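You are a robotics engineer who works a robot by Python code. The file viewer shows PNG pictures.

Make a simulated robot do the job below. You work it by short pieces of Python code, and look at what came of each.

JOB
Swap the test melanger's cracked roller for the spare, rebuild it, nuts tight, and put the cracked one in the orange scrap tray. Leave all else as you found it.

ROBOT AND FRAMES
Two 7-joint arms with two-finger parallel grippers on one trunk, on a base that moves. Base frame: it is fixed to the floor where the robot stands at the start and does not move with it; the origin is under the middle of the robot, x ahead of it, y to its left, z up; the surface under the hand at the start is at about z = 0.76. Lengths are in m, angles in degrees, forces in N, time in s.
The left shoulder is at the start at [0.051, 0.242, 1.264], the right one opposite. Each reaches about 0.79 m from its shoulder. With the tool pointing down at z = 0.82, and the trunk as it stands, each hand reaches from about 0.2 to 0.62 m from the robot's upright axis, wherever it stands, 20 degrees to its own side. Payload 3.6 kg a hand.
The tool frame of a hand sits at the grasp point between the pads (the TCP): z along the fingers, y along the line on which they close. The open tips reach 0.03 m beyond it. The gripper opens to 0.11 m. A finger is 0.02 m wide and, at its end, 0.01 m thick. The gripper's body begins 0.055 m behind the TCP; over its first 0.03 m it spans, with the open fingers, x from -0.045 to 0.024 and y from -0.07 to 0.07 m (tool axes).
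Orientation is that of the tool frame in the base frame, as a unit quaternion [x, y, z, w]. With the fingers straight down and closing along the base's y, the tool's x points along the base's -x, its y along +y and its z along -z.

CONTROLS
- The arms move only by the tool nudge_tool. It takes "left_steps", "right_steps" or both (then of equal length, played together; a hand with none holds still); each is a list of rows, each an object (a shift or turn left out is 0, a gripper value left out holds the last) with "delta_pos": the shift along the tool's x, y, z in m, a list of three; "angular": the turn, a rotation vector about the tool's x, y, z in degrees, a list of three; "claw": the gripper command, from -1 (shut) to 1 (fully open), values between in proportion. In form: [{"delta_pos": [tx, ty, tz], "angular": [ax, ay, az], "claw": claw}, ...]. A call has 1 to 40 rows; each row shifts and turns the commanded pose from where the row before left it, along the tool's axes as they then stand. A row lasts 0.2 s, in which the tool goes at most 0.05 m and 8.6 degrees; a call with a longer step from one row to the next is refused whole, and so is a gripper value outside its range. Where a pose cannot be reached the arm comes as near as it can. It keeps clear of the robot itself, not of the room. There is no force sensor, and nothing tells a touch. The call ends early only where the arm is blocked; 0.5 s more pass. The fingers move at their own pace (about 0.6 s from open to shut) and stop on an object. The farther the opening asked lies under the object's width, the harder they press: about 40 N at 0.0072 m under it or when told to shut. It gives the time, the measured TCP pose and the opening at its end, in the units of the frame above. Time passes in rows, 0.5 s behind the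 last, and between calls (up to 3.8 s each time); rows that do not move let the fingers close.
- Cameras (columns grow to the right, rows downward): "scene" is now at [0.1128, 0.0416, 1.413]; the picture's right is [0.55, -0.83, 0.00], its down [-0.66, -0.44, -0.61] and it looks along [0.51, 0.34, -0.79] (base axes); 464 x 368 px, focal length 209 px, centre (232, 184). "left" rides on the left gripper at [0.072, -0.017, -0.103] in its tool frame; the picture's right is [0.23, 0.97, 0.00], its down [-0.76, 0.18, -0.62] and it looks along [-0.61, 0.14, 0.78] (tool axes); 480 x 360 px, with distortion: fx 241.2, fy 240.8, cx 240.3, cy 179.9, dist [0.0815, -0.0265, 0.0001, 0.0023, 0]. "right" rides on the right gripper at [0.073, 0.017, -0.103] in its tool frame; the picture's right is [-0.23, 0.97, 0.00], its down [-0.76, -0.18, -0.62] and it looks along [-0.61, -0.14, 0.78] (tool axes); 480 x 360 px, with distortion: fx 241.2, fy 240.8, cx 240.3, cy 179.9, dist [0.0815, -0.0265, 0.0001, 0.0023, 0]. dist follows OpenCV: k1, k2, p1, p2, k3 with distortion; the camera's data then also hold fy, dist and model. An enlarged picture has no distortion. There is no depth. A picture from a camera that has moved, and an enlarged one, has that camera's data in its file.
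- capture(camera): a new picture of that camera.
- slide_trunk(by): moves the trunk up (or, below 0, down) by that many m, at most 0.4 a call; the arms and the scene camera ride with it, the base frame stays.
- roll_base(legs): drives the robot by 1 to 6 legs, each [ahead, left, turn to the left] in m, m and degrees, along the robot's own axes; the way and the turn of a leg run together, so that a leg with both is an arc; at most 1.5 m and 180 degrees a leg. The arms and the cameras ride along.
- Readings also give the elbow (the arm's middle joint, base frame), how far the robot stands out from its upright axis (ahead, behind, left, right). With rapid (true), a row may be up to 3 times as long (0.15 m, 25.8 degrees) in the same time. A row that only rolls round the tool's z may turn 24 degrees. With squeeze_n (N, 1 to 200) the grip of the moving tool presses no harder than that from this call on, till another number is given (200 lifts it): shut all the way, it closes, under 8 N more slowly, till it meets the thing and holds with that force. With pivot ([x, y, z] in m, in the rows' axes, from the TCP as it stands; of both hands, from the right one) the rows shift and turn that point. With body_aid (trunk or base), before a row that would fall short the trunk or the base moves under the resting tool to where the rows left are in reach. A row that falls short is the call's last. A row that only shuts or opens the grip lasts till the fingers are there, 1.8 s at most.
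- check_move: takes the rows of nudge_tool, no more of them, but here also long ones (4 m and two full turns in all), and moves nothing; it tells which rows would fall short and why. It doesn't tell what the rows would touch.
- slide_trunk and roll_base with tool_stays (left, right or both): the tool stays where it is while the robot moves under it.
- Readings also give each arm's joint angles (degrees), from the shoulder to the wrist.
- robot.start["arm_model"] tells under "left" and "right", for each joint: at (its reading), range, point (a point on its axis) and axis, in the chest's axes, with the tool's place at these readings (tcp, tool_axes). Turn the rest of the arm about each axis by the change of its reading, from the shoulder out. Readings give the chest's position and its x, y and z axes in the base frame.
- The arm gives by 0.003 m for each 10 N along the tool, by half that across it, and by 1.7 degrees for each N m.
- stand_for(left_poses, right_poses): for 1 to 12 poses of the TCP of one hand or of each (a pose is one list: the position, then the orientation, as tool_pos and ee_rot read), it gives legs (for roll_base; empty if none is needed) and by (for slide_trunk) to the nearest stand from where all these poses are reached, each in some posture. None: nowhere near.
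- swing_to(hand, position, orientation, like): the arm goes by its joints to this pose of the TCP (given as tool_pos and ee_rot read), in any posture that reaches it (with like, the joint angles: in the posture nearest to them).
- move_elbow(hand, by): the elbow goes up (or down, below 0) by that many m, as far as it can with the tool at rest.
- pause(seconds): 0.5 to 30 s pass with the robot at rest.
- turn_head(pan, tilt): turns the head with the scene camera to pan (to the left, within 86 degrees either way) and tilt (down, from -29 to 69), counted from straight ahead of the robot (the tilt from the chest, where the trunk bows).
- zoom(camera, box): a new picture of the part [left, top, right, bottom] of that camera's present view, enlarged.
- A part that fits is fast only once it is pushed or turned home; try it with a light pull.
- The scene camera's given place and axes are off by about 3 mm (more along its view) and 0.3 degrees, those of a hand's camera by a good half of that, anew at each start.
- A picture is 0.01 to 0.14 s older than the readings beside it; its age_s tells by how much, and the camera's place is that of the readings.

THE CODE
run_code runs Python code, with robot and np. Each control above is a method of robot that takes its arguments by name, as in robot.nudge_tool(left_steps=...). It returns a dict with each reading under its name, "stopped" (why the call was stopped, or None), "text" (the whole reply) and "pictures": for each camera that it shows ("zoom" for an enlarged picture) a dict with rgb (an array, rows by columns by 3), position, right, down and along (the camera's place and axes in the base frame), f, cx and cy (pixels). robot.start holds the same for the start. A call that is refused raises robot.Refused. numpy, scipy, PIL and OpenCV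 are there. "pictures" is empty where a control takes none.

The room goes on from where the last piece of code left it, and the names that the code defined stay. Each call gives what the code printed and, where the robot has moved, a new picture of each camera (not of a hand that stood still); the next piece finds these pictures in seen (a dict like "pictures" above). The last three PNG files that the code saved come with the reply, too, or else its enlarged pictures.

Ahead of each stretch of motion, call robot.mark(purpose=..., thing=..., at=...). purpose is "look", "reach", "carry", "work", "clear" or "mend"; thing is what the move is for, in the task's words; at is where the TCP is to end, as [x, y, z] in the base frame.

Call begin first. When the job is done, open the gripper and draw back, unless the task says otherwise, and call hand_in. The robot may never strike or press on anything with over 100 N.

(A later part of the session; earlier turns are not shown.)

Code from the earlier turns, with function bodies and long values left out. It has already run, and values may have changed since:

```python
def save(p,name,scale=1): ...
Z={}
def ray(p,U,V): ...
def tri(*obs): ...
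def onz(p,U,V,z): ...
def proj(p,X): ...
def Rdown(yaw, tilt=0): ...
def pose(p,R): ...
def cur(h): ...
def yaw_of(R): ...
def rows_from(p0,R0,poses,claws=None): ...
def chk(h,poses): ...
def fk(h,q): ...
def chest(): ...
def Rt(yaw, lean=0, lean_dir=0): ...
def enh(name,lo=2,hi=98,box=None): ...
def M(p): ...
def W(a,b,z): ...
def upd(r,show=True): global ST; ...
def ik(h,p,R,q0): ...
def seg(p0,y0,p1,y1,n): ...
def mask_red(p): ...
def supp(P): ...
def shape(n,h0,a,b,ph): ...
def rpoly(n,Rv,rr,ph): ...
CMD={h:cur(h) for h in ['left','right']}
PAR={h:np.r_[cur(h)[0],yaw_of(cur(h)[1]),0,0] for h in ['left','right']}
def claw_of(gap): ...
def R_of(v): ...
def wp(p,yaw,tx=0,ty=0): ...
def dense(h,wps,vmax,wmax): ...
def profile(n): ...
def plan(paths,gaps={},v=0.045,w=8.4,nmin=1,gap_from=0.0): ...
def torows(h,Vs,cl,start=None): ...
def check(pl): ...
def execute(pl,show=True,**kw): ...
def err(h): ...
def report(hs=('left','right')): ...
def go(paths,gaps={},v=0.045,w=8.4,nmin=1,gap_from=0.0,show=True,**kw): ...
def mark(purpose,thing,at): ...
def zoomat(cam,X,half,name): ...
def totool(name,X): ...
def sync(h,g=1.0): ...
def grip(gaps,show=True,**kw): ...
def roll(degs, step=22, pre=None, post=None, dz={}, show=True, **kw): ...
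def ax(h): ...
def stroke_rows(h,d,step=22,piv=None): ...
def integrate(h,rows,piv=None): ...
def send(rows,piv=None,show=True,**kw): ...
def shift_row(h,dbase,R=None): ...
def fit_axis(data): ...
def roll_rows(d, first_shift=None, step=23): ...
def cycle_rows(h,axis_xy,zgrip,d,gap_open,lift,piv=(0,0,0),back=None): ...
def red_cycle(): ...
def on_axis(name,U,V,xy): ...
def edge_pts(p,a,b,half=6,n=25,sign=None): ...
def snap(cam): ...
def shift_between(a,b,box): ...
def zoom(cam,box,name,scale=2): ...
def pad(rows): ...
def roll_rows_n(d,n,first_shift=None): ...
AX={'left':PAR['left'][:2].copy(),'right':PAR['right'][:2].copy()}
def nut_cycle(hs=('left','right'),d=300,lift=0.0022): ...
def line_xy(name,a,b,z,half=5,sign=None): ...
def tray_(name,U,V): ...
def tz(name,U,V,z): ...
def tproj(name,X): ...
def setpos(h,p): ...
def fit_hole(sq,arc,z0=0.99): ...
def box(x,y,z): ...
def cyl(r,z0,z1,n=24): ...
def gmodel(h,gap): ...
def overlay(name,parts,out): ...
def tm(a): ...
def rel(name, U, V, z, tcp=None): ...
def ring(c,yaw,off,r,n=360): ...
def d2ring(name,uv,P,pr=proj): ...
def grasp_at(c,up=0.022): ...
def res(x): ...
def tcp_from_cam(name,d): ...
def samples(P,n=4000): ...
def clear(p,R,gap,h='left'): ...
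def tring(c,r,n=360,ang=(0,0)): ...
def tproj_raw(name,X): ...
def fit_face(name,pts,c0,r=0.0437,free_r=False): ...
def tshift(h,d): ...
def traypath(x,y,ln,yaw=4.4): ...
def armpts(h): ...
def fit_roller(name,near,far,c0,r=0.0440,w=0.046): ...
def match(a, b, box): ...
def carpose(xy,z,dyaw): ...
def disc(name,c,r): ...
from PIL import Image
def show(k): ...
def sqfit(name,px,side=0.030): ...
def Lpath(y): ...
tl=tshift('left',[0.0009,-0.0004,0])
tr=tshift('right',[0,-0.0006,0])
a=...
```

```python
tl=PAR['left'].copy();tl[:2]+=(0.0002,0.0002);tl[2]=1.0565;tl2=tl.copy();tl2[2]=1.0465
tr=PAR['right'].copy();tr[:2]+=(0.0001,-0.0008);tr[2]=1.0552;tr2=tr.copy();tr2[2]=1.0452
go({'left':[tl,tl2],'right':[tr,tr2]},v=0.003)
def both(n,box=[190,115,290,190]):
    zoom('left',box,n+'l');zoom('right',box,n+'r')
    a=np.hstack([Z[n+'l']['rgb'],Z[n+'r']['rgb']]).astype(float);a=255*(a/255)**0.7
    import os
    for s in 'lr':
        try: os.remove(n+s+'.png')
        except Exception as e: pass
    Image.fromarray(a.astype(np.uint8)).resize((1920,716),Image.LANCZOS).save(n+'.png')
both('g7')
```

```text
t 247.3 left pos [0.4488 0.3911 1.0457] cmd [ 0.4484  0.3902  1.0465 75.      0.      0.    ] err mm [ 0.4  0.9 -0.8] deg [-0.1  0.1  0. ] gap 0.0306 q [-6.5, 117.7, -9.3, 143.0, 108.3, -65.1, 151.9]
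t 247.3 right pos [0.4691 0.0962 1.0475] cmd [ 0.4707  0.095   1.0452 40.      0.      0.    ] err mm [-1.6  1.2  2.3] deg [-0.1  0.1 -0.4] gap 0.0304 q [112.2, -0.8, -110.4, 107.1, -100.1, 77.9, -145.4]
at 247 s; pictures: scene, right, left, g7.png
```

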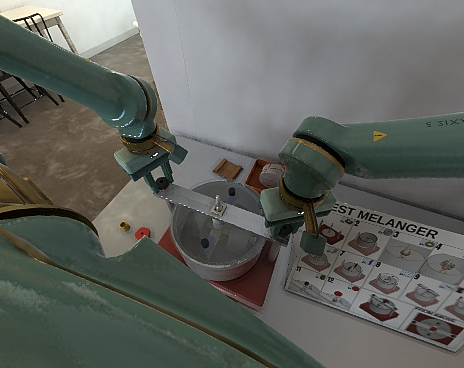

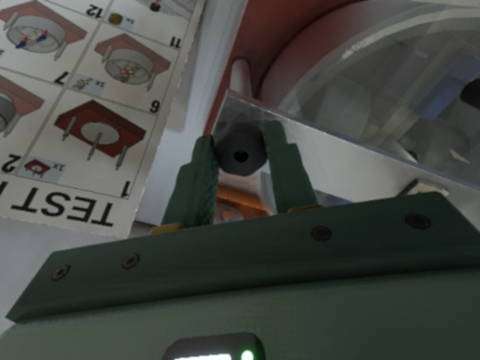

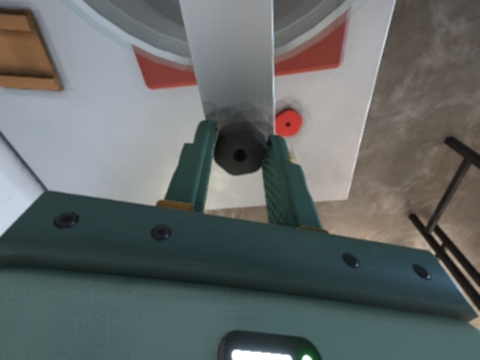

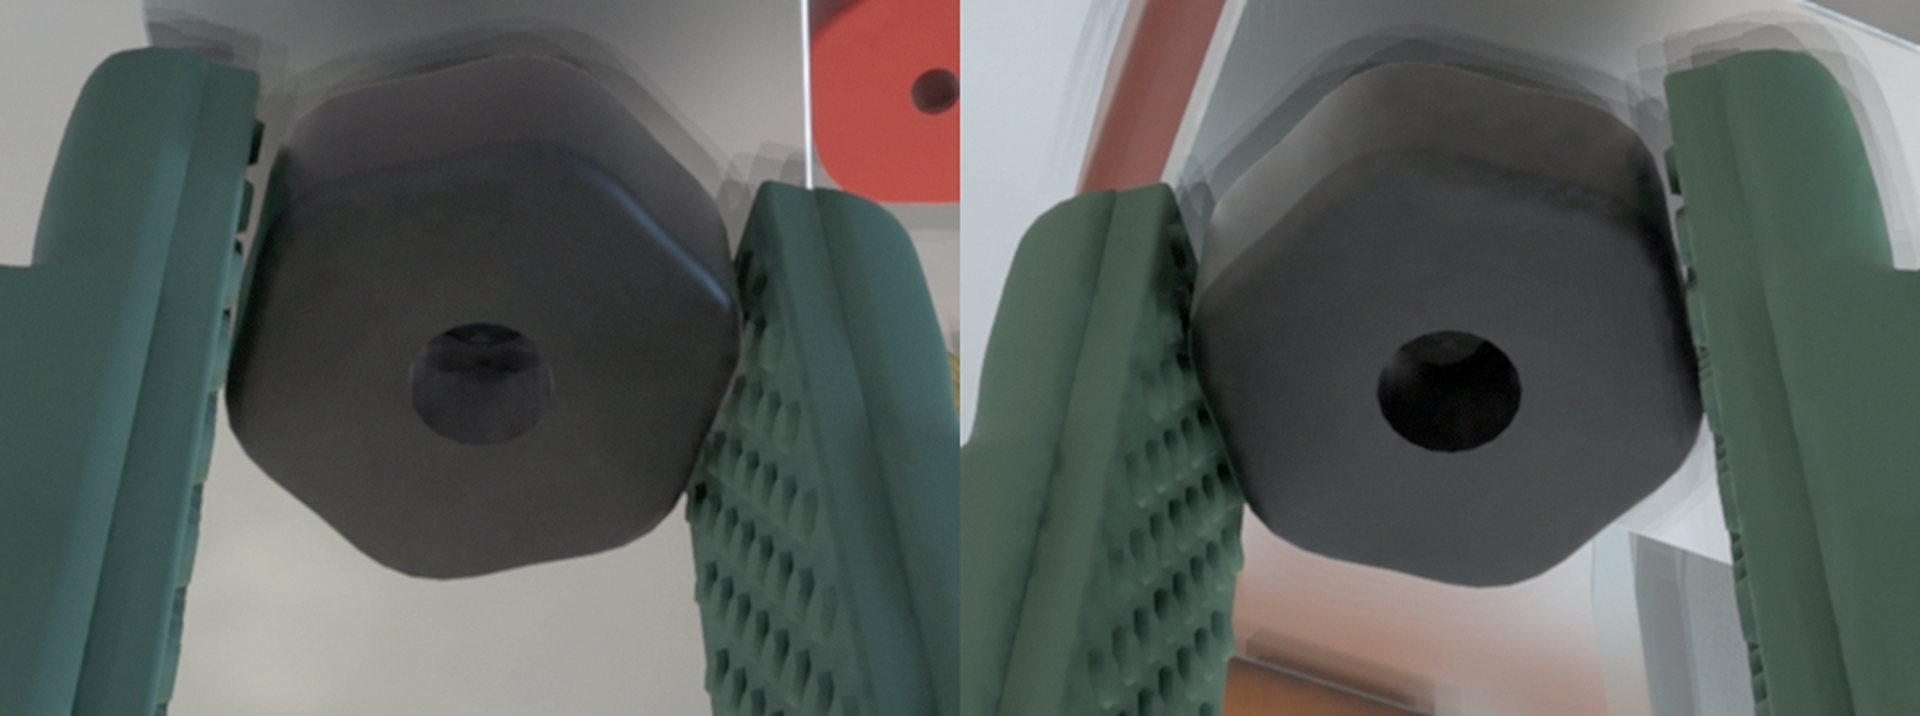

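```python
tl=PAR['left'].copy();tl[2]=1.0405;tr=PAR['right'].copy();tr[2]=1.0385;tr[1]+=0.0003
go({'left':[tl],'right':[tr]},v=0.004)
both('g8')
for k in ['nl2','nl3','nl4','nl5','nr2','nr3','nr4','nr5']:
    if k in Z: print(k,Z[k]['tool'][0],Z[k]['f'])
a=np.vstack([np.hstack([Z['n'+s+str(i)]['rgb'][110:270,140:340] for i in (1,2,3,4,5) if 'n'+s+str(i) in Z and Z['n'+s+str(i)]['f']>1100]) for s in 'lr']).astype(float)
Image.fromarray((255*(a/255)**0.7).astype(np.uint8)).resize((a.shape[1]*2,a.shape[0]*2),Image.LANCZOS).save('hist.png')
```

```text
t 248.1 left pos [0.4492 0.391  1.04  ] cmd [ 0.4484  0.3902  1.0405 75.      0.      0.    ] err mm [ 0.8  0.8 -0.5] deg [-0.2  0.1  0. ] gap 0.0306 q [-8.0, 117.3, -8.7, 142.8, 107.2, -64.9, 152.4]
t 248.1 right pos [0.47   0.0947 1.0416] cmd [ 0.4707  0.0953  1.0385 40.      0.      0.    ] err mm [-0.7 -0.6  3.1] deg [-0.1 -0.  -0.3] gap 0.0303 q [111.7, -0.8, -111.0, 107.1, -100.7, 77.3, -145.1]
nl2 [0.4486 0.391  1.0384] 1156.2
nl3 [0.448  0.3915 1.0389] 1156.2
nl4 [0.4486 0.3904 1.0404] 1156.2
nl5 [0.4476 0.3899 1.0431] 1156.2
nr2 [0.4691 0.095  1.037 ] 1156.2
nr3 [0.4702 0.0961 1.0378] 1156.2
nr4 [0.4682 0.0948 1.0391] 1156.2
nr5 [0.4698 0.0955 1.0423] 1156.2
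at 248 s; pictures: scene, right, left, g8.png, hist.png
```

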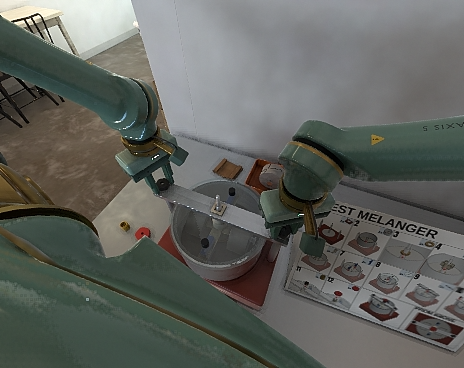

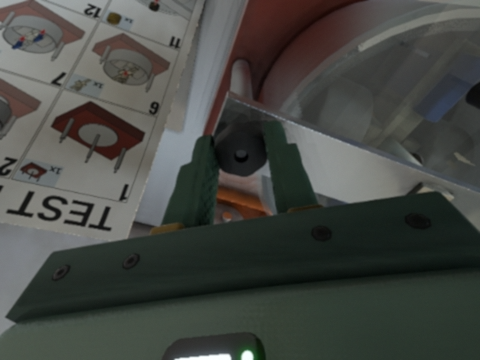

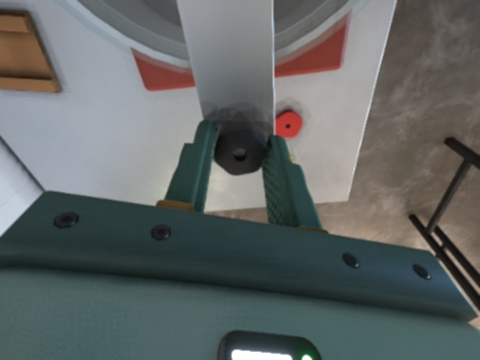

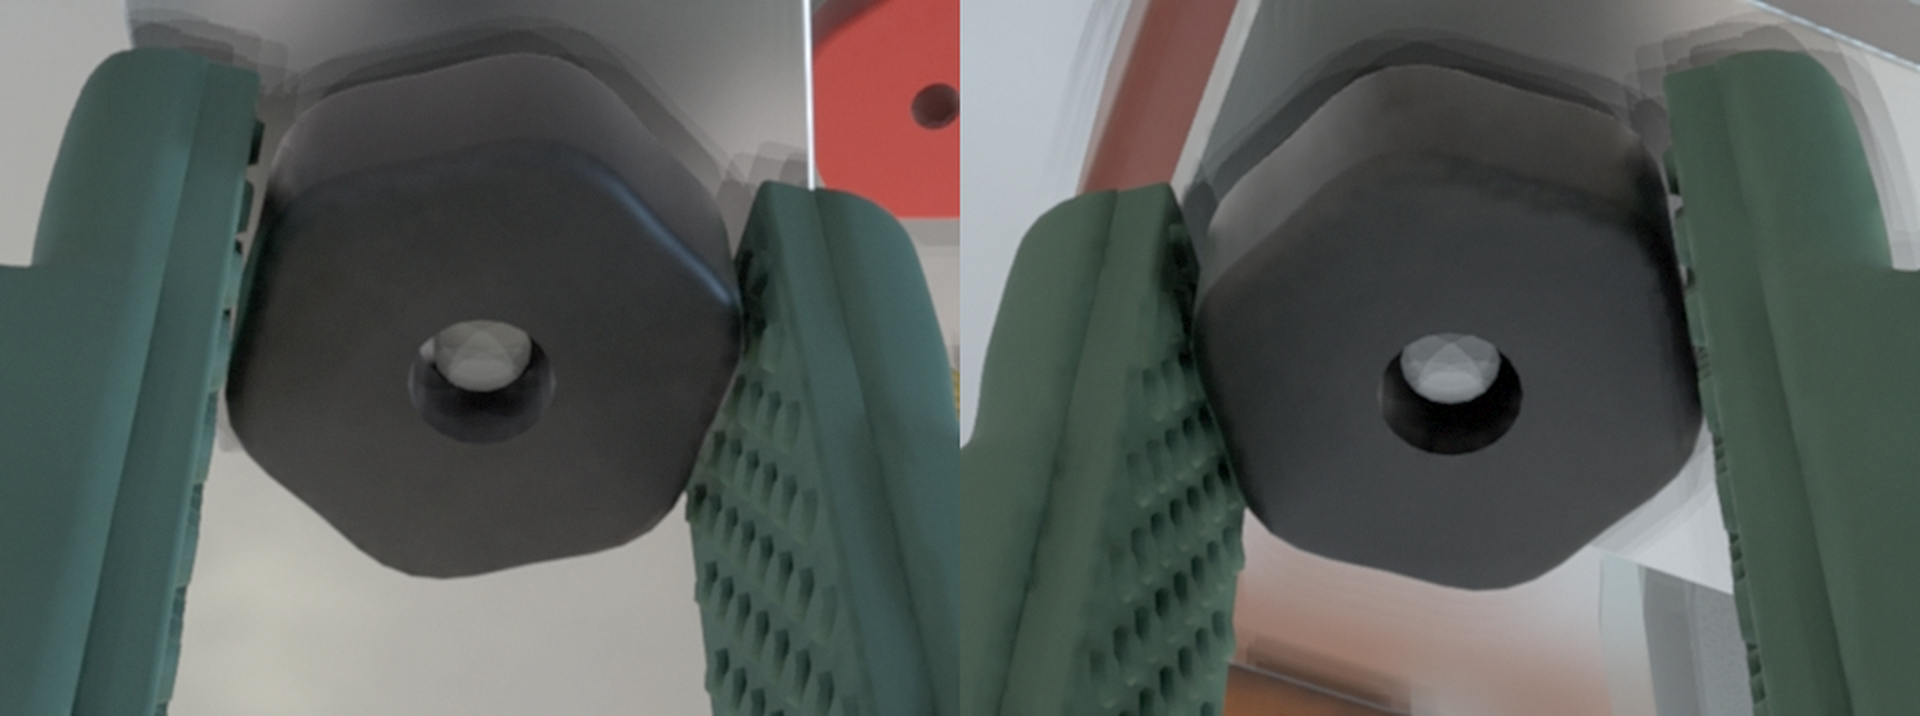

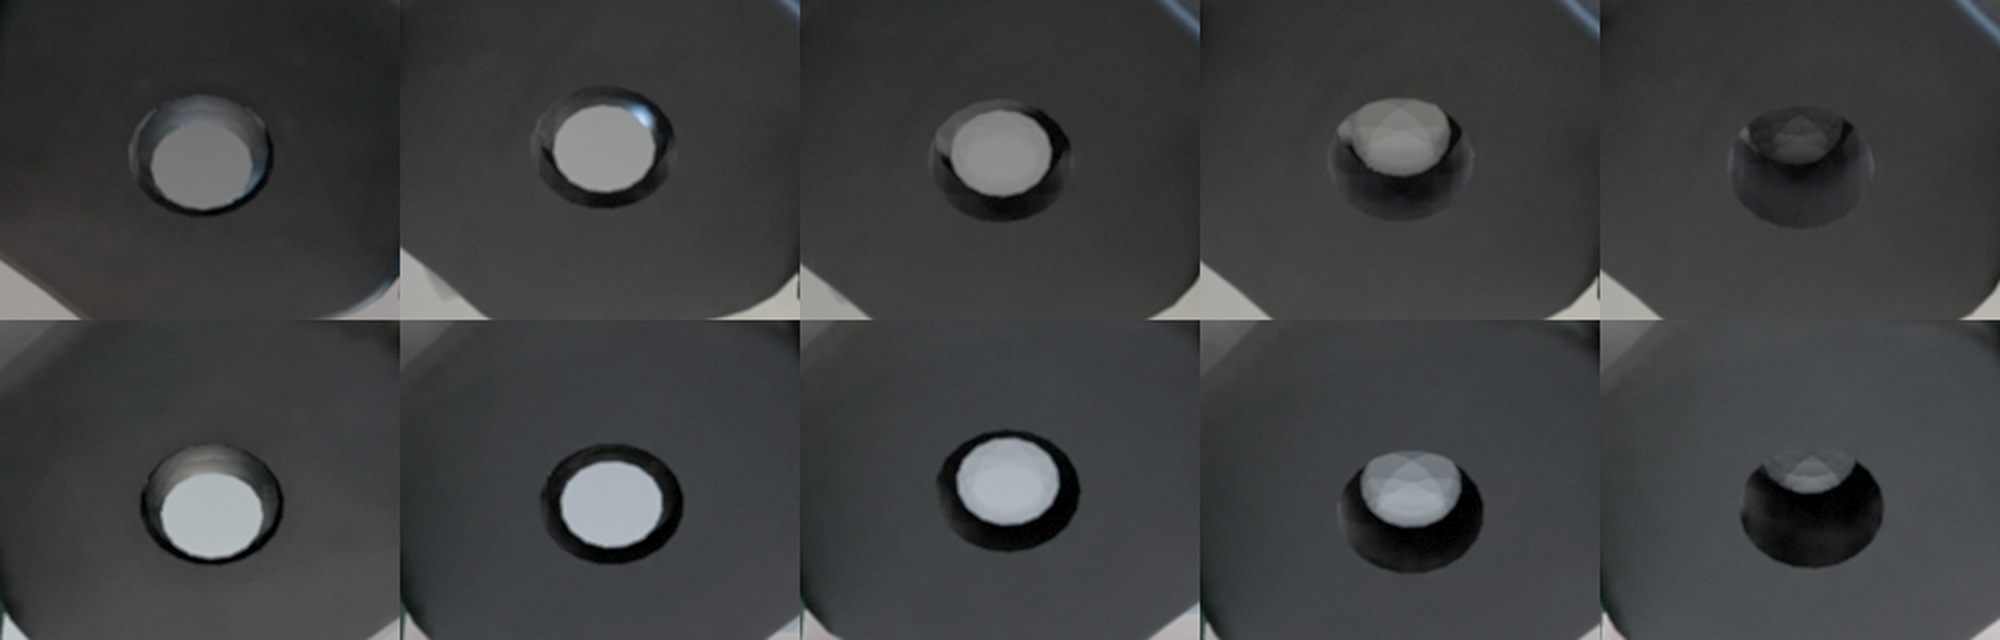

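```python
mark('work','black nuts',[0.4484,0.391,1.036])
rows={'left':roll_rows(-300,[0,0,0.0015]),'right':roll_rows(-300,[0,0,0.0005])}
send(rows)
TT={'left':300,'right':300}
both('g9')
```

```text
t 251.5 left pos [0.4488 0.3914 1.0398] cmd [   0.4484    0.3902    1.039  -225.        0.        0.    ] err mm [0.4 1.2 0.8] deg [-0.1 -0.1  0.2] gap 0.0306 q [13.3, 94.9, -19.3, 143.1, 112.9, -95.2, -137.7]
t 251.5 right pos [0.4698 0.095  1.0393] cmd [   0.4707    0.0953    1.038  -260.        0.        0.    ] err mm [-0.9 -0.3  1.3] deg [ 0.3 -0.2 -0. ] gap 0.0299 q [86.3, 3.8, -88.6, 107.3, -135.7, 114.0, 139.8]
at 252 s; pictures: scene, right, left, g9.png
```

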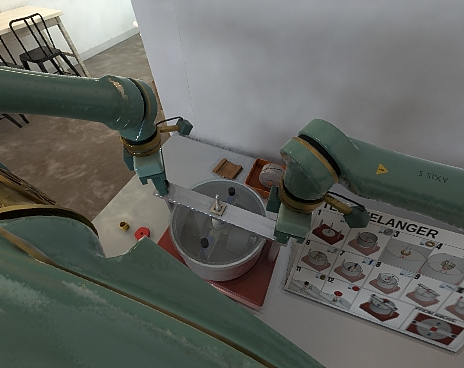

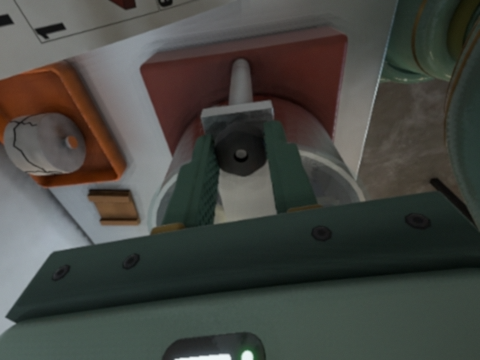

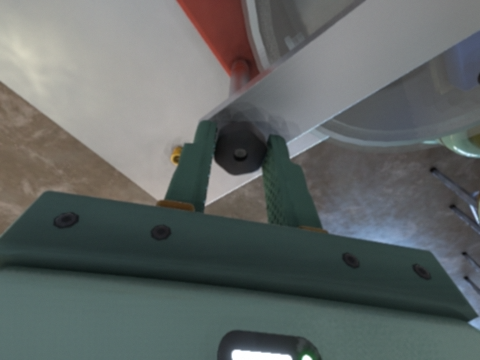

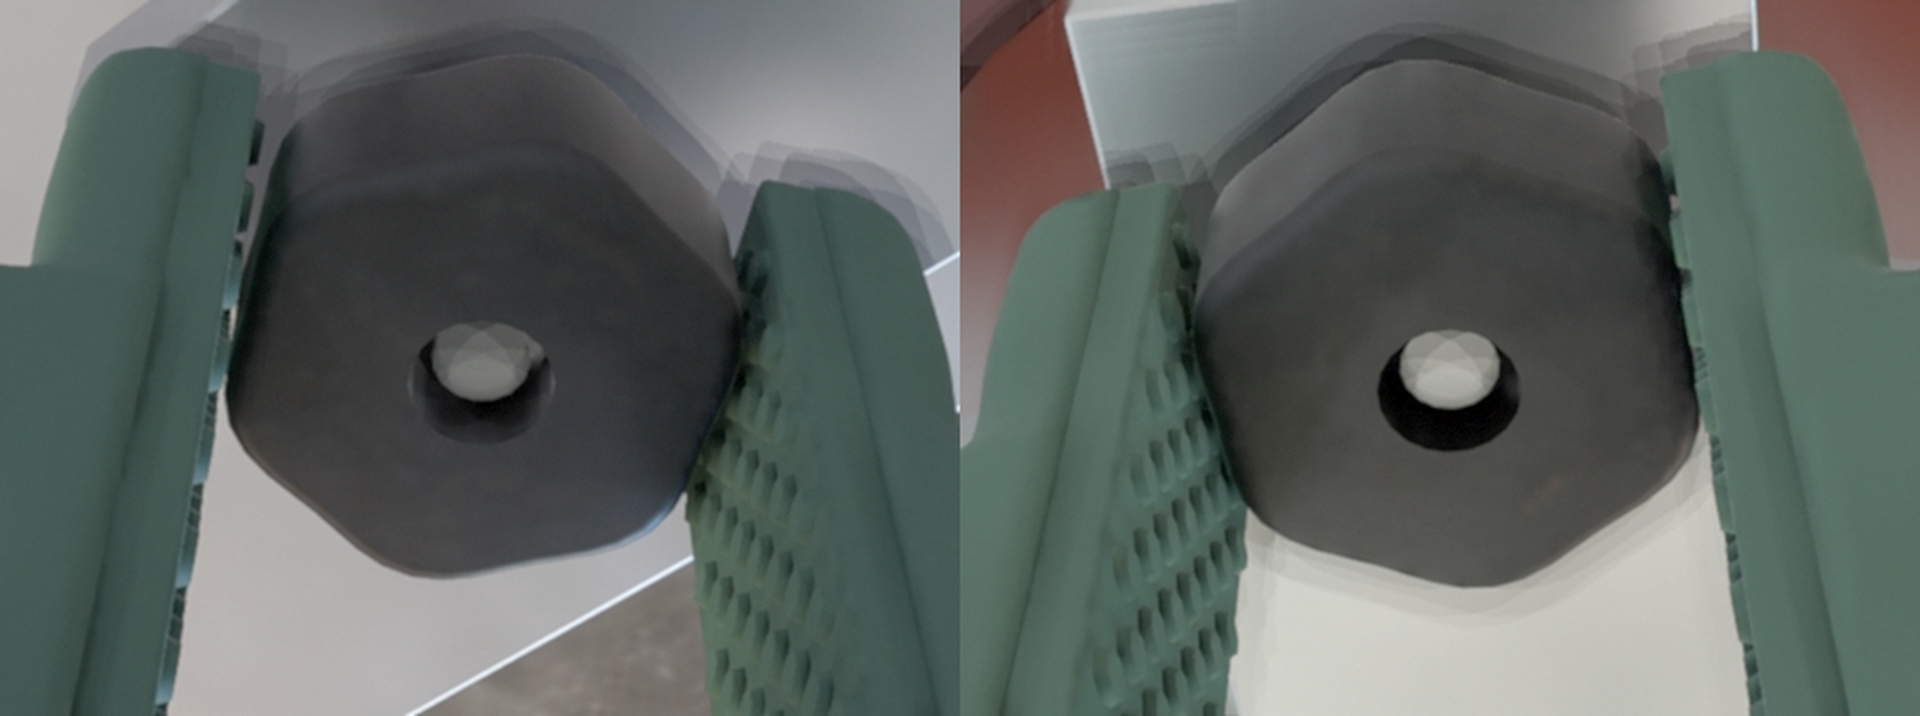

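```python
AXC={'left':np.array([0.4484,0.3906]),'right':np.array([0.4704,0.0955])}
def nutcycle(z,d=-300,back=None):
    rows={h:cycle_rows(h,AXC[h],z[h],d,0.042,d/360*0.00125,back=back) for h in ('left','right')}
    r=send(rows)
    for h in TT: TT[h]-=d
    print(TT);return r
nutcycle({'left':1.039,'right':1.038})
both('g10')
```

```text
t 259.5 left pos [0.4484 0.3911 1.0366] cmd [   0.4484    0.3906    1.038  -225.        0.        0.    ] err mm [ 0.   0.5 -1.4] deg [-0.   0.3 -0. ] gap 0.0298 q [10.2, 93.7, -17.3, 142.7, 111.9, -96.0, -137.5]
t 259.5 right pos [0.4707 0.0945 1.0402] cmd [   0.4704    0.0955    1.037  -260.        0.        0.    ] err mm [ 0.3 -1.   3.2] deg [ 0.1 -0.1 -0.5] gap 0.0299 q [85.9, 3.8, -89.2, 107.2, -136.0, 113.4, 140.3]
{'left': 600, 'right': 600}
at 260 s; pictures: scene, left, g10.png
```

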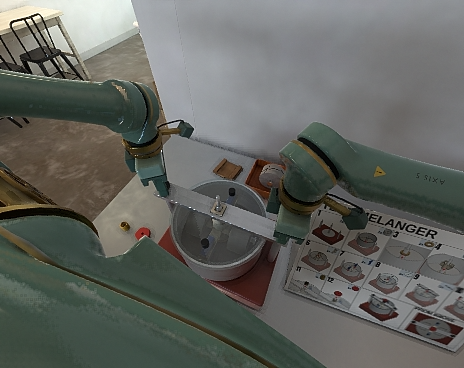

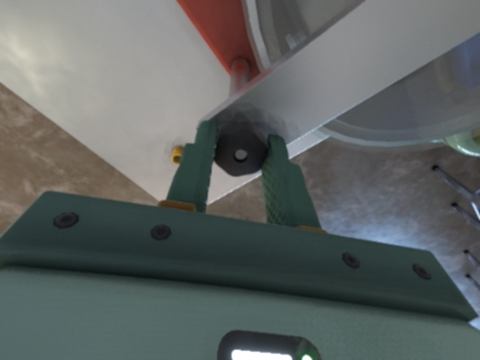

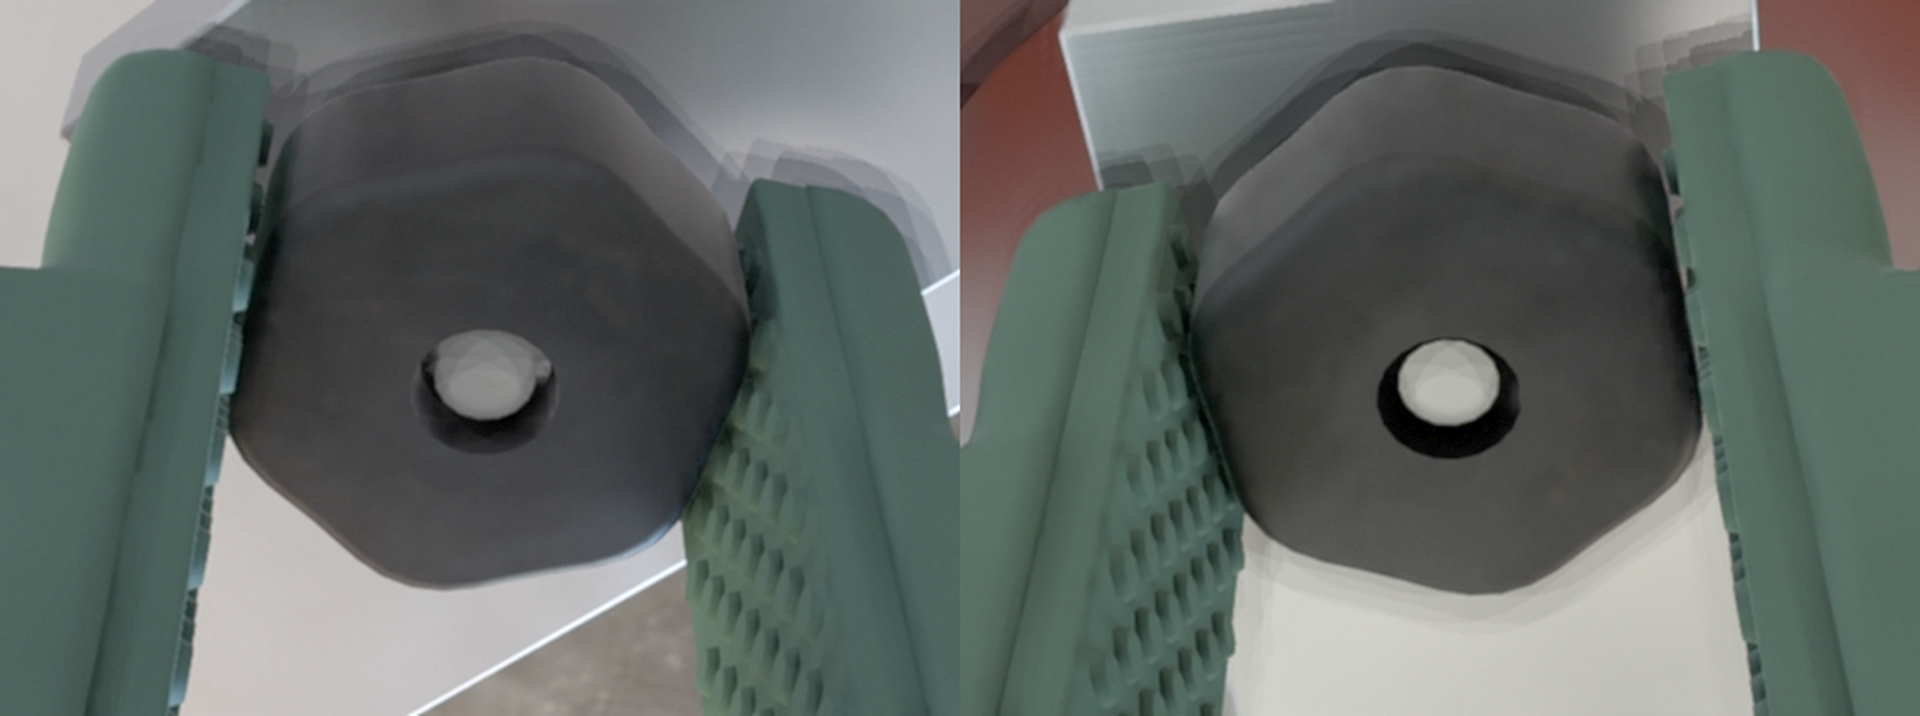

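```python
r=nutcycle({'left':1.0382,'right':1.0368})
if not r['stopped']: nutcycle({'left':1.0374,'right':1.0358})
both('g11')
```

```text
t 267.3 left pos [0.4466 0.393  1.0347] cmd [   0.4484    0.3906    1.0372 -225.        0.        0.    ] err mm [-1.8  2.4 -2.5] deg [-0.1  0.1 -0.2] gap 0.0302 q [11.2, 94.5, -18.3, 143.0, 111.7, -94.9, -138.0]
t 267.3 right pos [0.4709 0.0938 1.0375] cmd [   0.4704    0.0955    1.0358 -260.        0.        0.    ] err mm [ 0.5 -1.7  1.7] deg [-0.1 -0.1 -0.5] gap 0.0307 q [86.7, 3.8, -89.6, 107.2, -135.1, 113.0, 140.7]
{'left': 900, 'right': 900}
t 275.0 left pos [0.4483 0.3901 1.0343] cmd [   0.4484    0.3906    1.0364 -225.        0.        0.    ] err mm [-0.1 -0.5 -2.1] deg [ 0.2  0.3 -0.2] gap 0.0307 q [9.4, 93.0, -16.5, 142.7, 111.6, -96.7, -137.1]
t 275.0 right pos [0.4709 0.094  1.0373] cmd [   0.4704    0.0955    1.0348 -260.        0.        0.    ] err mm [ 0.5 -1.5  2.5] deg [-0.2  0.1 -0. ] gap 0.0297 q [87.0, 3.7, -90.2, 106.8, -134.2, 111.9, 140.7]
{'left': 1200, 'right': 1200}
at 275 s; pictures: scene, g11.png
```

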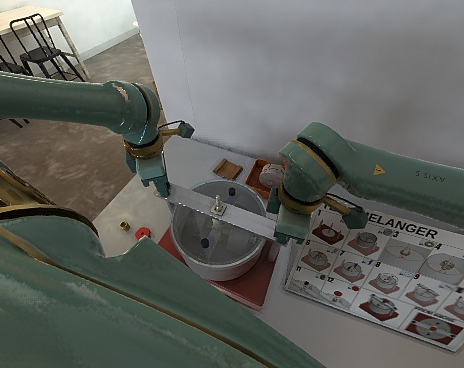

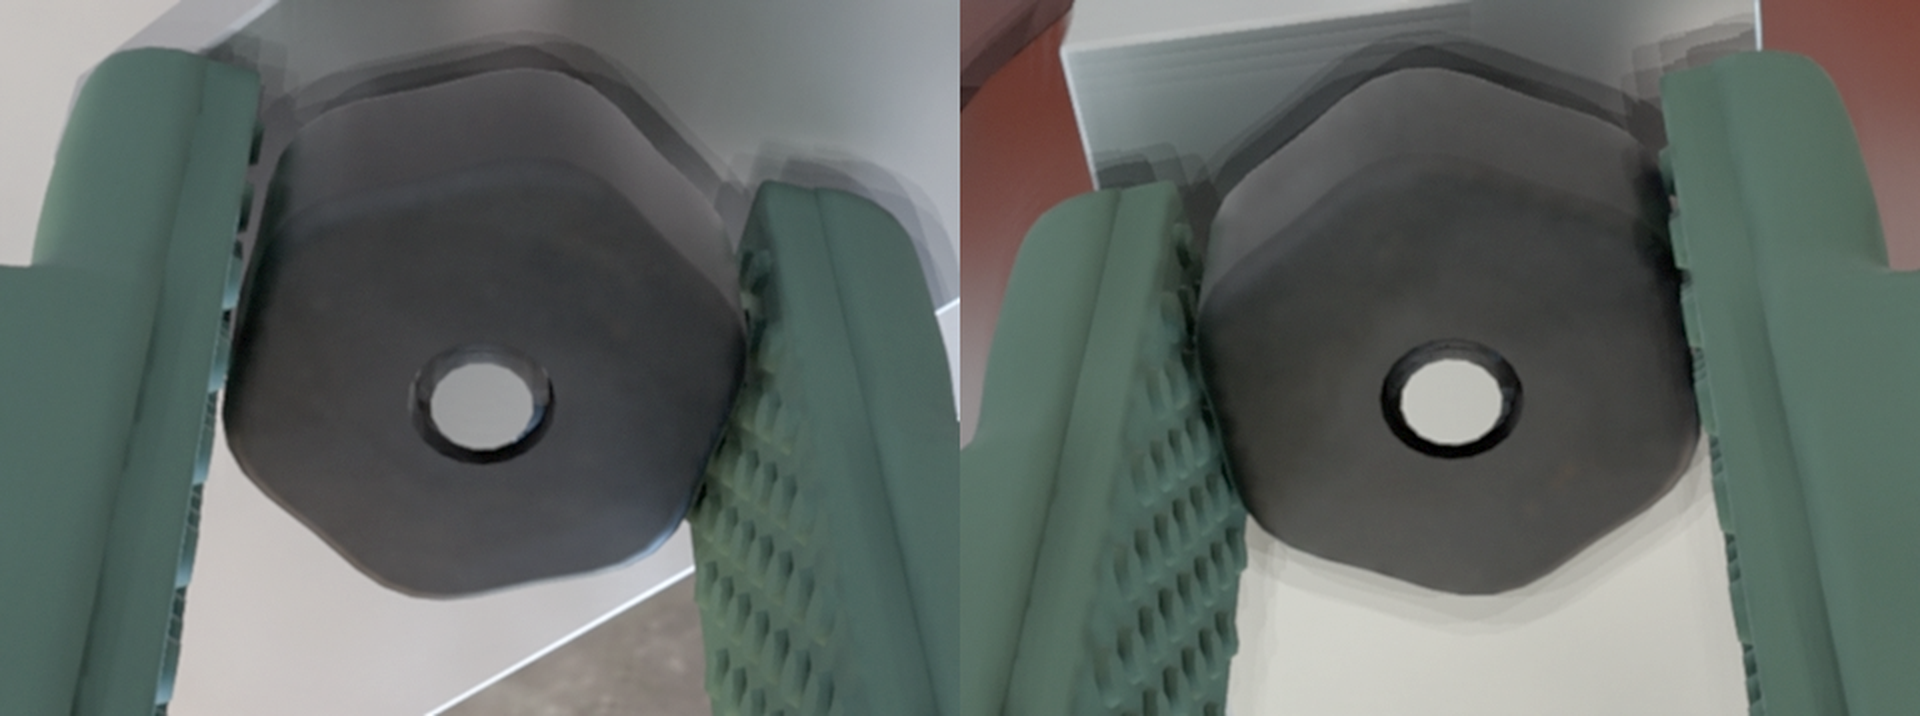

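```python
nutcycle({'left':1.0372,'right':1.0350},d=-220,back=300)
both('g12')
```

```text
t 281.9 left pos [0.4484 0.3898 1.0348] cmd [   0.4484    0.3906    1.0364 -145.        0.        0.    ] err mm [ 0.  -0.8 -1.6] deg [-0.2  0.3  0.4] gap 0.0296 q [4.7, 95.3, -12.8, 142.7, 111.0, -93.2, -58.0]
t 281.9 right pos [0.4699 0.0962 1.0357] cmd [   0.4704    0.0955    1.0342 -180.        0.        0.    ] err mm [-0.5  0.7  1.5] deg [ 0.  -0.2 -0.1] gap 0.0303 q [96.3, 2.9, -98.8, 106.9, -121.1, 97.5, 68.4]
{'left': 1420, 'right': 1420}
at 282 s; pictures: scene, right, left, g12.png
```

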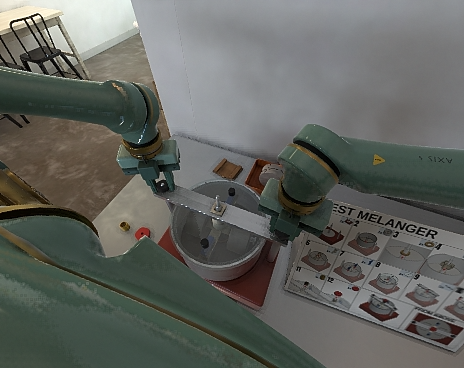

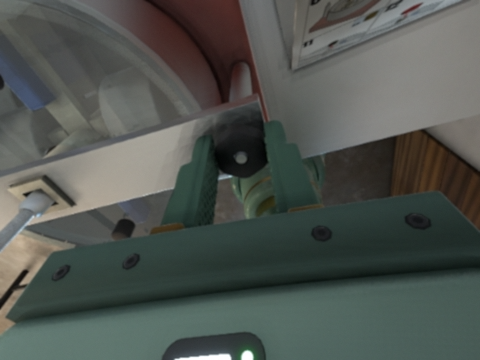

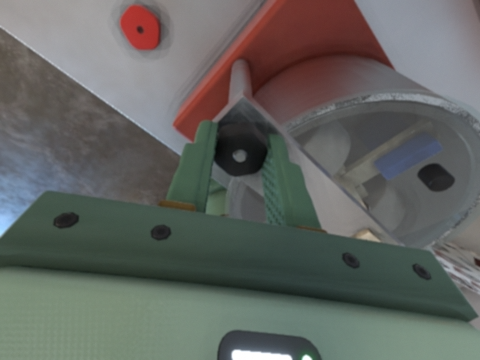

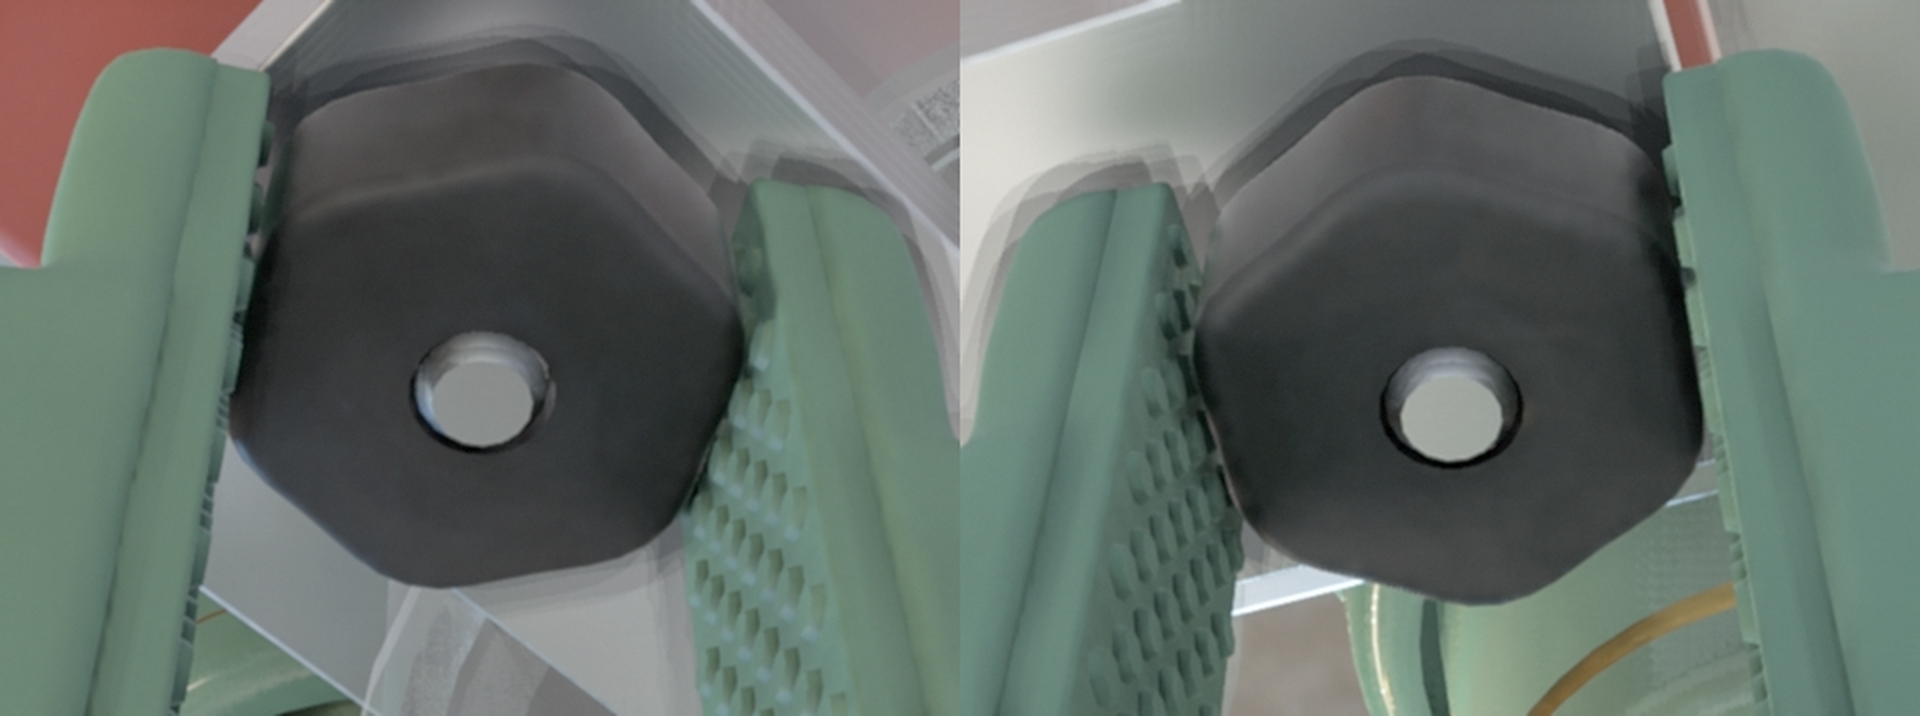

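```python
def slowturn(d,step=6,hs=('left','right')):
    n=int(np.ceil(abs(d)/step))
    r=send({h:[{'angular':[0,0,float(-d/n)]} for i in range(n)] for h in hs})
    for h in hs: TT[h]-=d
    print(TT);return r
slowturn(-28)
both('g13')
```

```text
t 283.2 left pos [0.4484 0.3899 1.0348] cmd [   0.4484    0.3906    1.0364 -173.        0.        0.    ] err mm [ 0.  -0.7 -1.6] deg [0.1 0.4 0.7] gap 0.0296 q [6.3, 94.1, -13.9, 142.8, 111.4, -95.1, -84.9]
t 283.2 right pos [0.4692 0.0951 1.0362] cmd [   0.4704    0.0955    1.0342 -208.        0.        0.    ] err mm [-1.2 -0.4  2. ] deg [0.1 0.1 0.1] gap 0.0297 q [93.3, 3.3, -96.1, 107.0, -125.0, 101.8, 94.3]
{'left': 1448, 'right': 1448}
at 283 s; pictures: scene, right, left, g13.png
```

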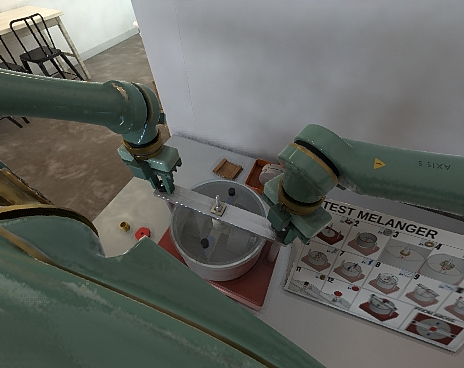

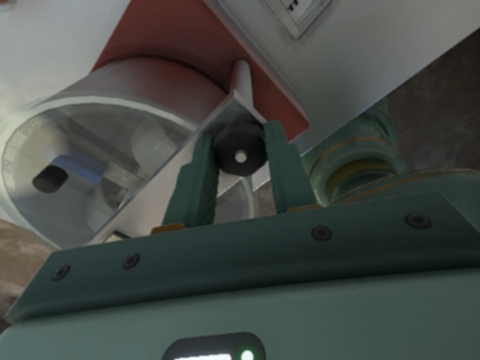

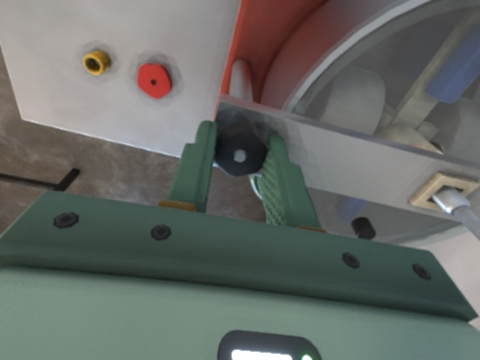

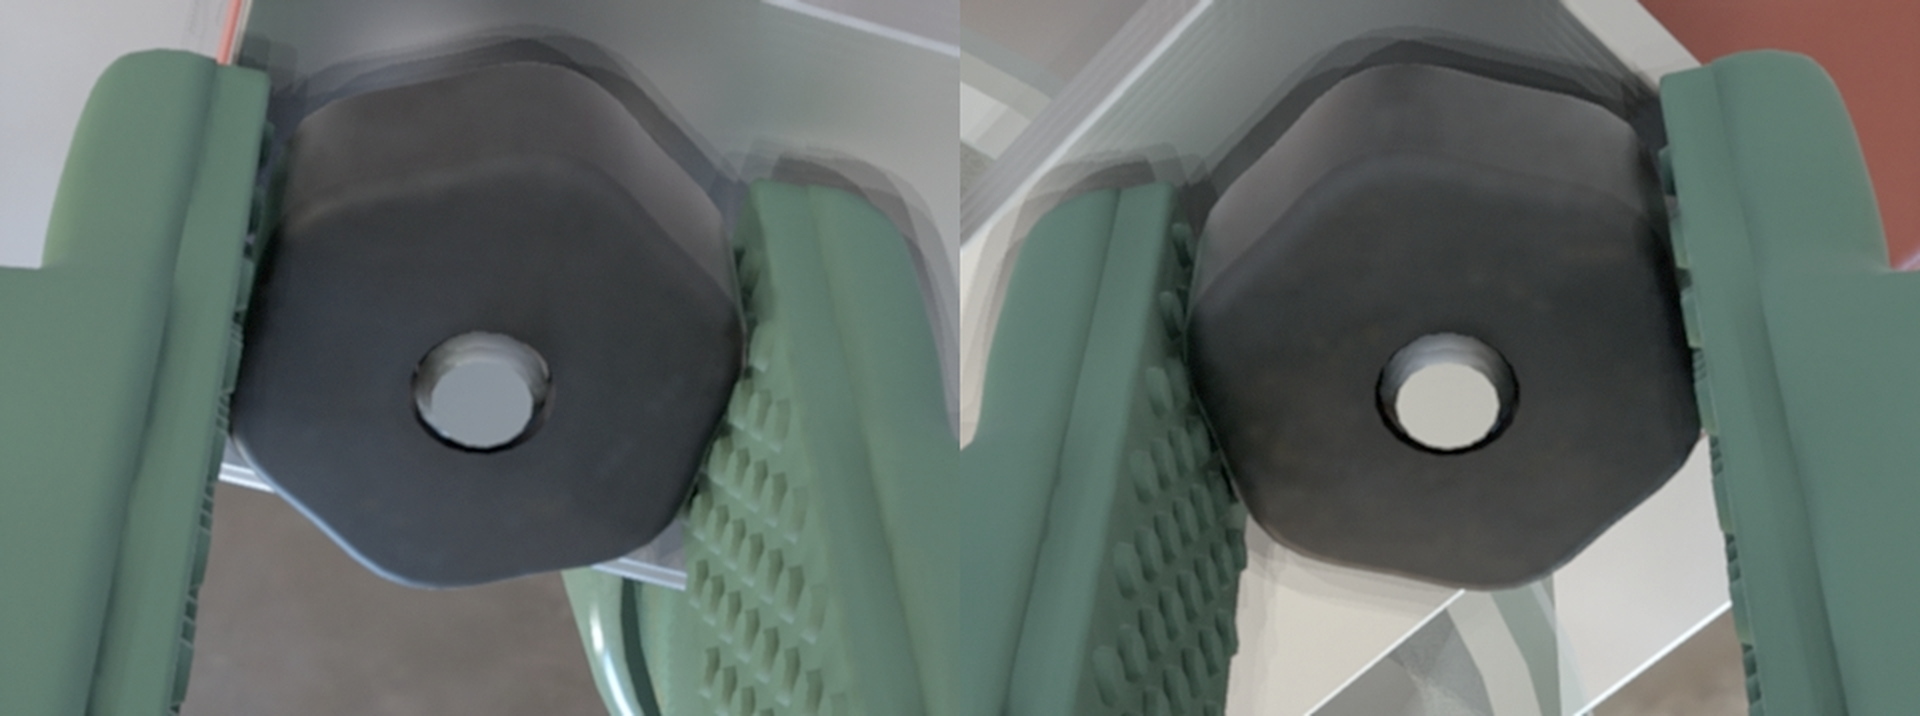

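```python
slowturn(-12,4)
both('g14')
```

```text
t 284.2 left pos [0.4484 0.3899 1.0347] cmd [   0.4484    0.3906    1.0364 -185.        0.        0.    ] err mm [ 0.  -0.7 -1.7] deg [0.1 0.2 0.8] gap 0.0296 q [7.0, 94.0, -14.5, 142.8, 111.3, -95.3, -96.6]
t 284.2 right pos [0.469  0.0952 1.0362] cmd [   0.4704    0.0955    1.0342 -220.        0.        0.    ] err mm [-1.4 -0.3  2. ] deg [ 0.1 -0.   0. ] gap 0.0296 q [91.9, 3.4, -95.0, 107.0, -126.9, 103.8, 105.4]
{'left': 1460, 'right': 1460}
at 284 s; pictures: scene, right, left, g14.png
```

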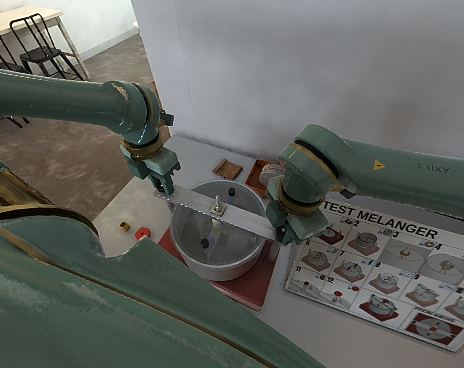

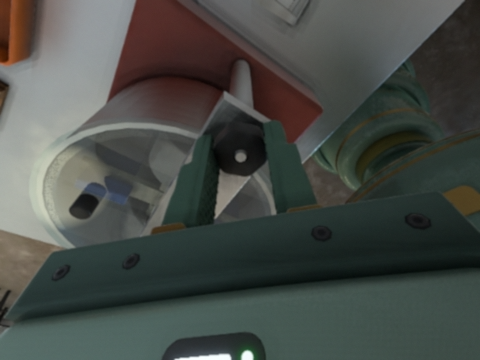

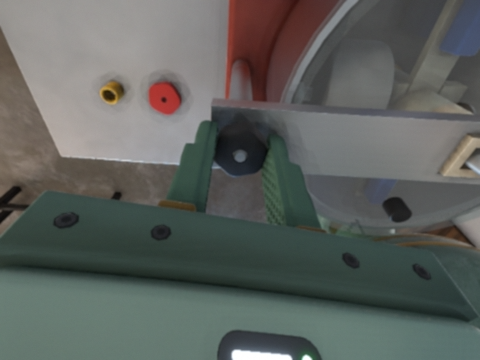

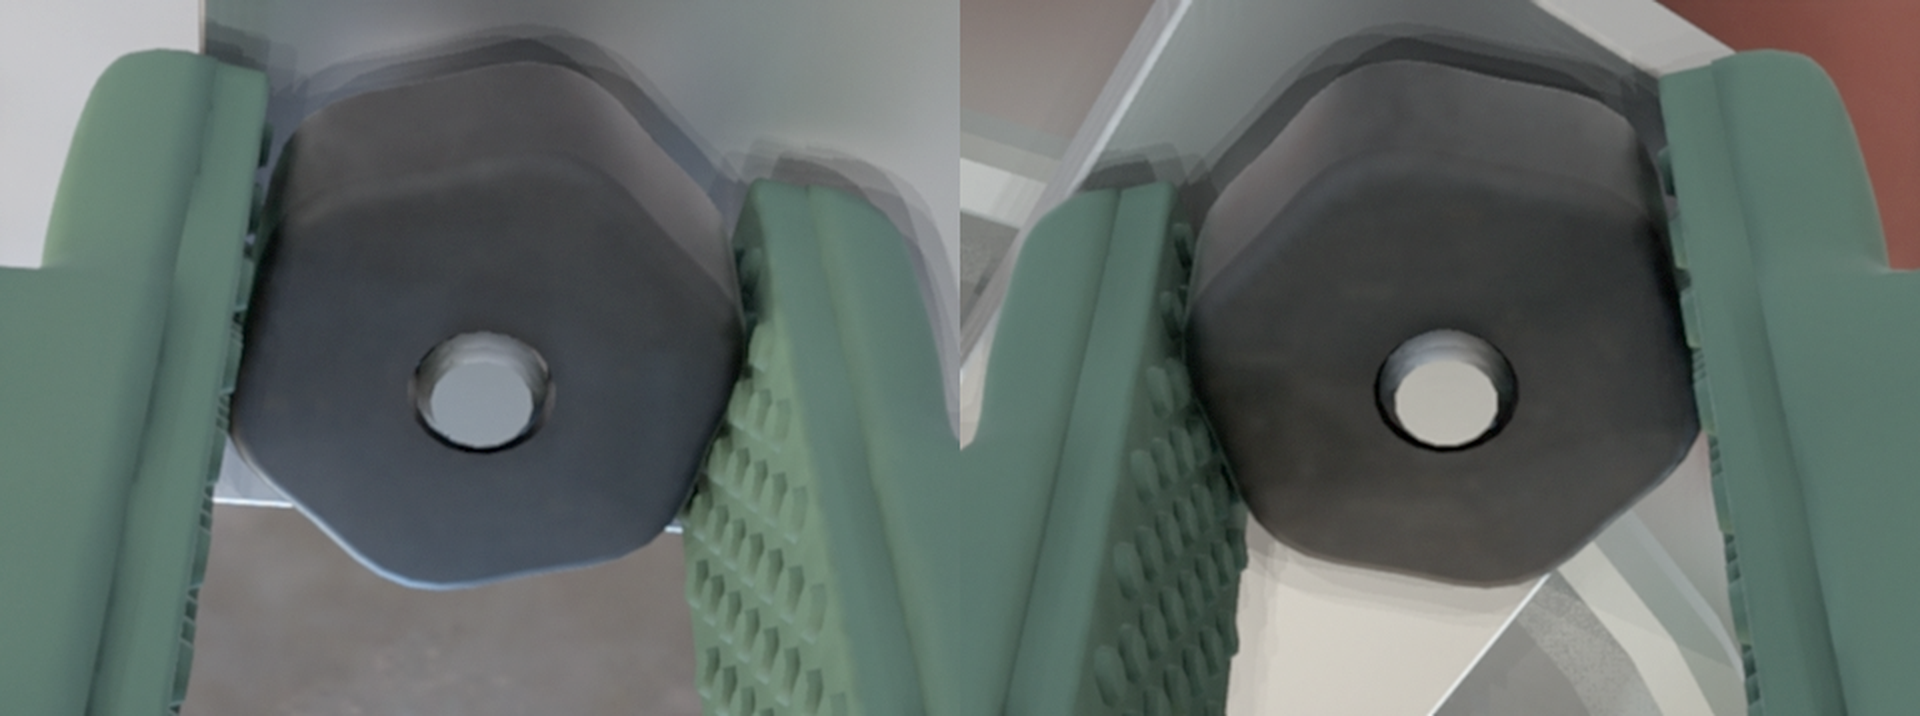

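```python
slowturn(-18,4.5)
both('g15')
```

```text
t 285.3 left pos [0.4484 0.39   1.0347] cmd [   0.4484    0.3906    1.0364 -203.        0.        0.    ] err mm [ 0.  -0.6 -1.7] deg [-0.1  0.2  1.7] gap 0.0294 q [8.1, 94.2, -15.7, 142.8, 111.2, -94.8, -114.0]
t 285.3 right pos [0.4685 0.0968 1.0342] cmd [   0.4704    0.0955    1.0342 -238.        0.        0.    ] err mm [-1.9  1.3 -0. ] deg [ 0.  -0.2  0.9] gap 0.0295 q [90.0, 3.4, -93.2, 107.1, -129.9, 106.8, 121.1]
{'left': 1478, 'right': 1478}
at 285 s; pictures: scene, right, left, g15.png
```

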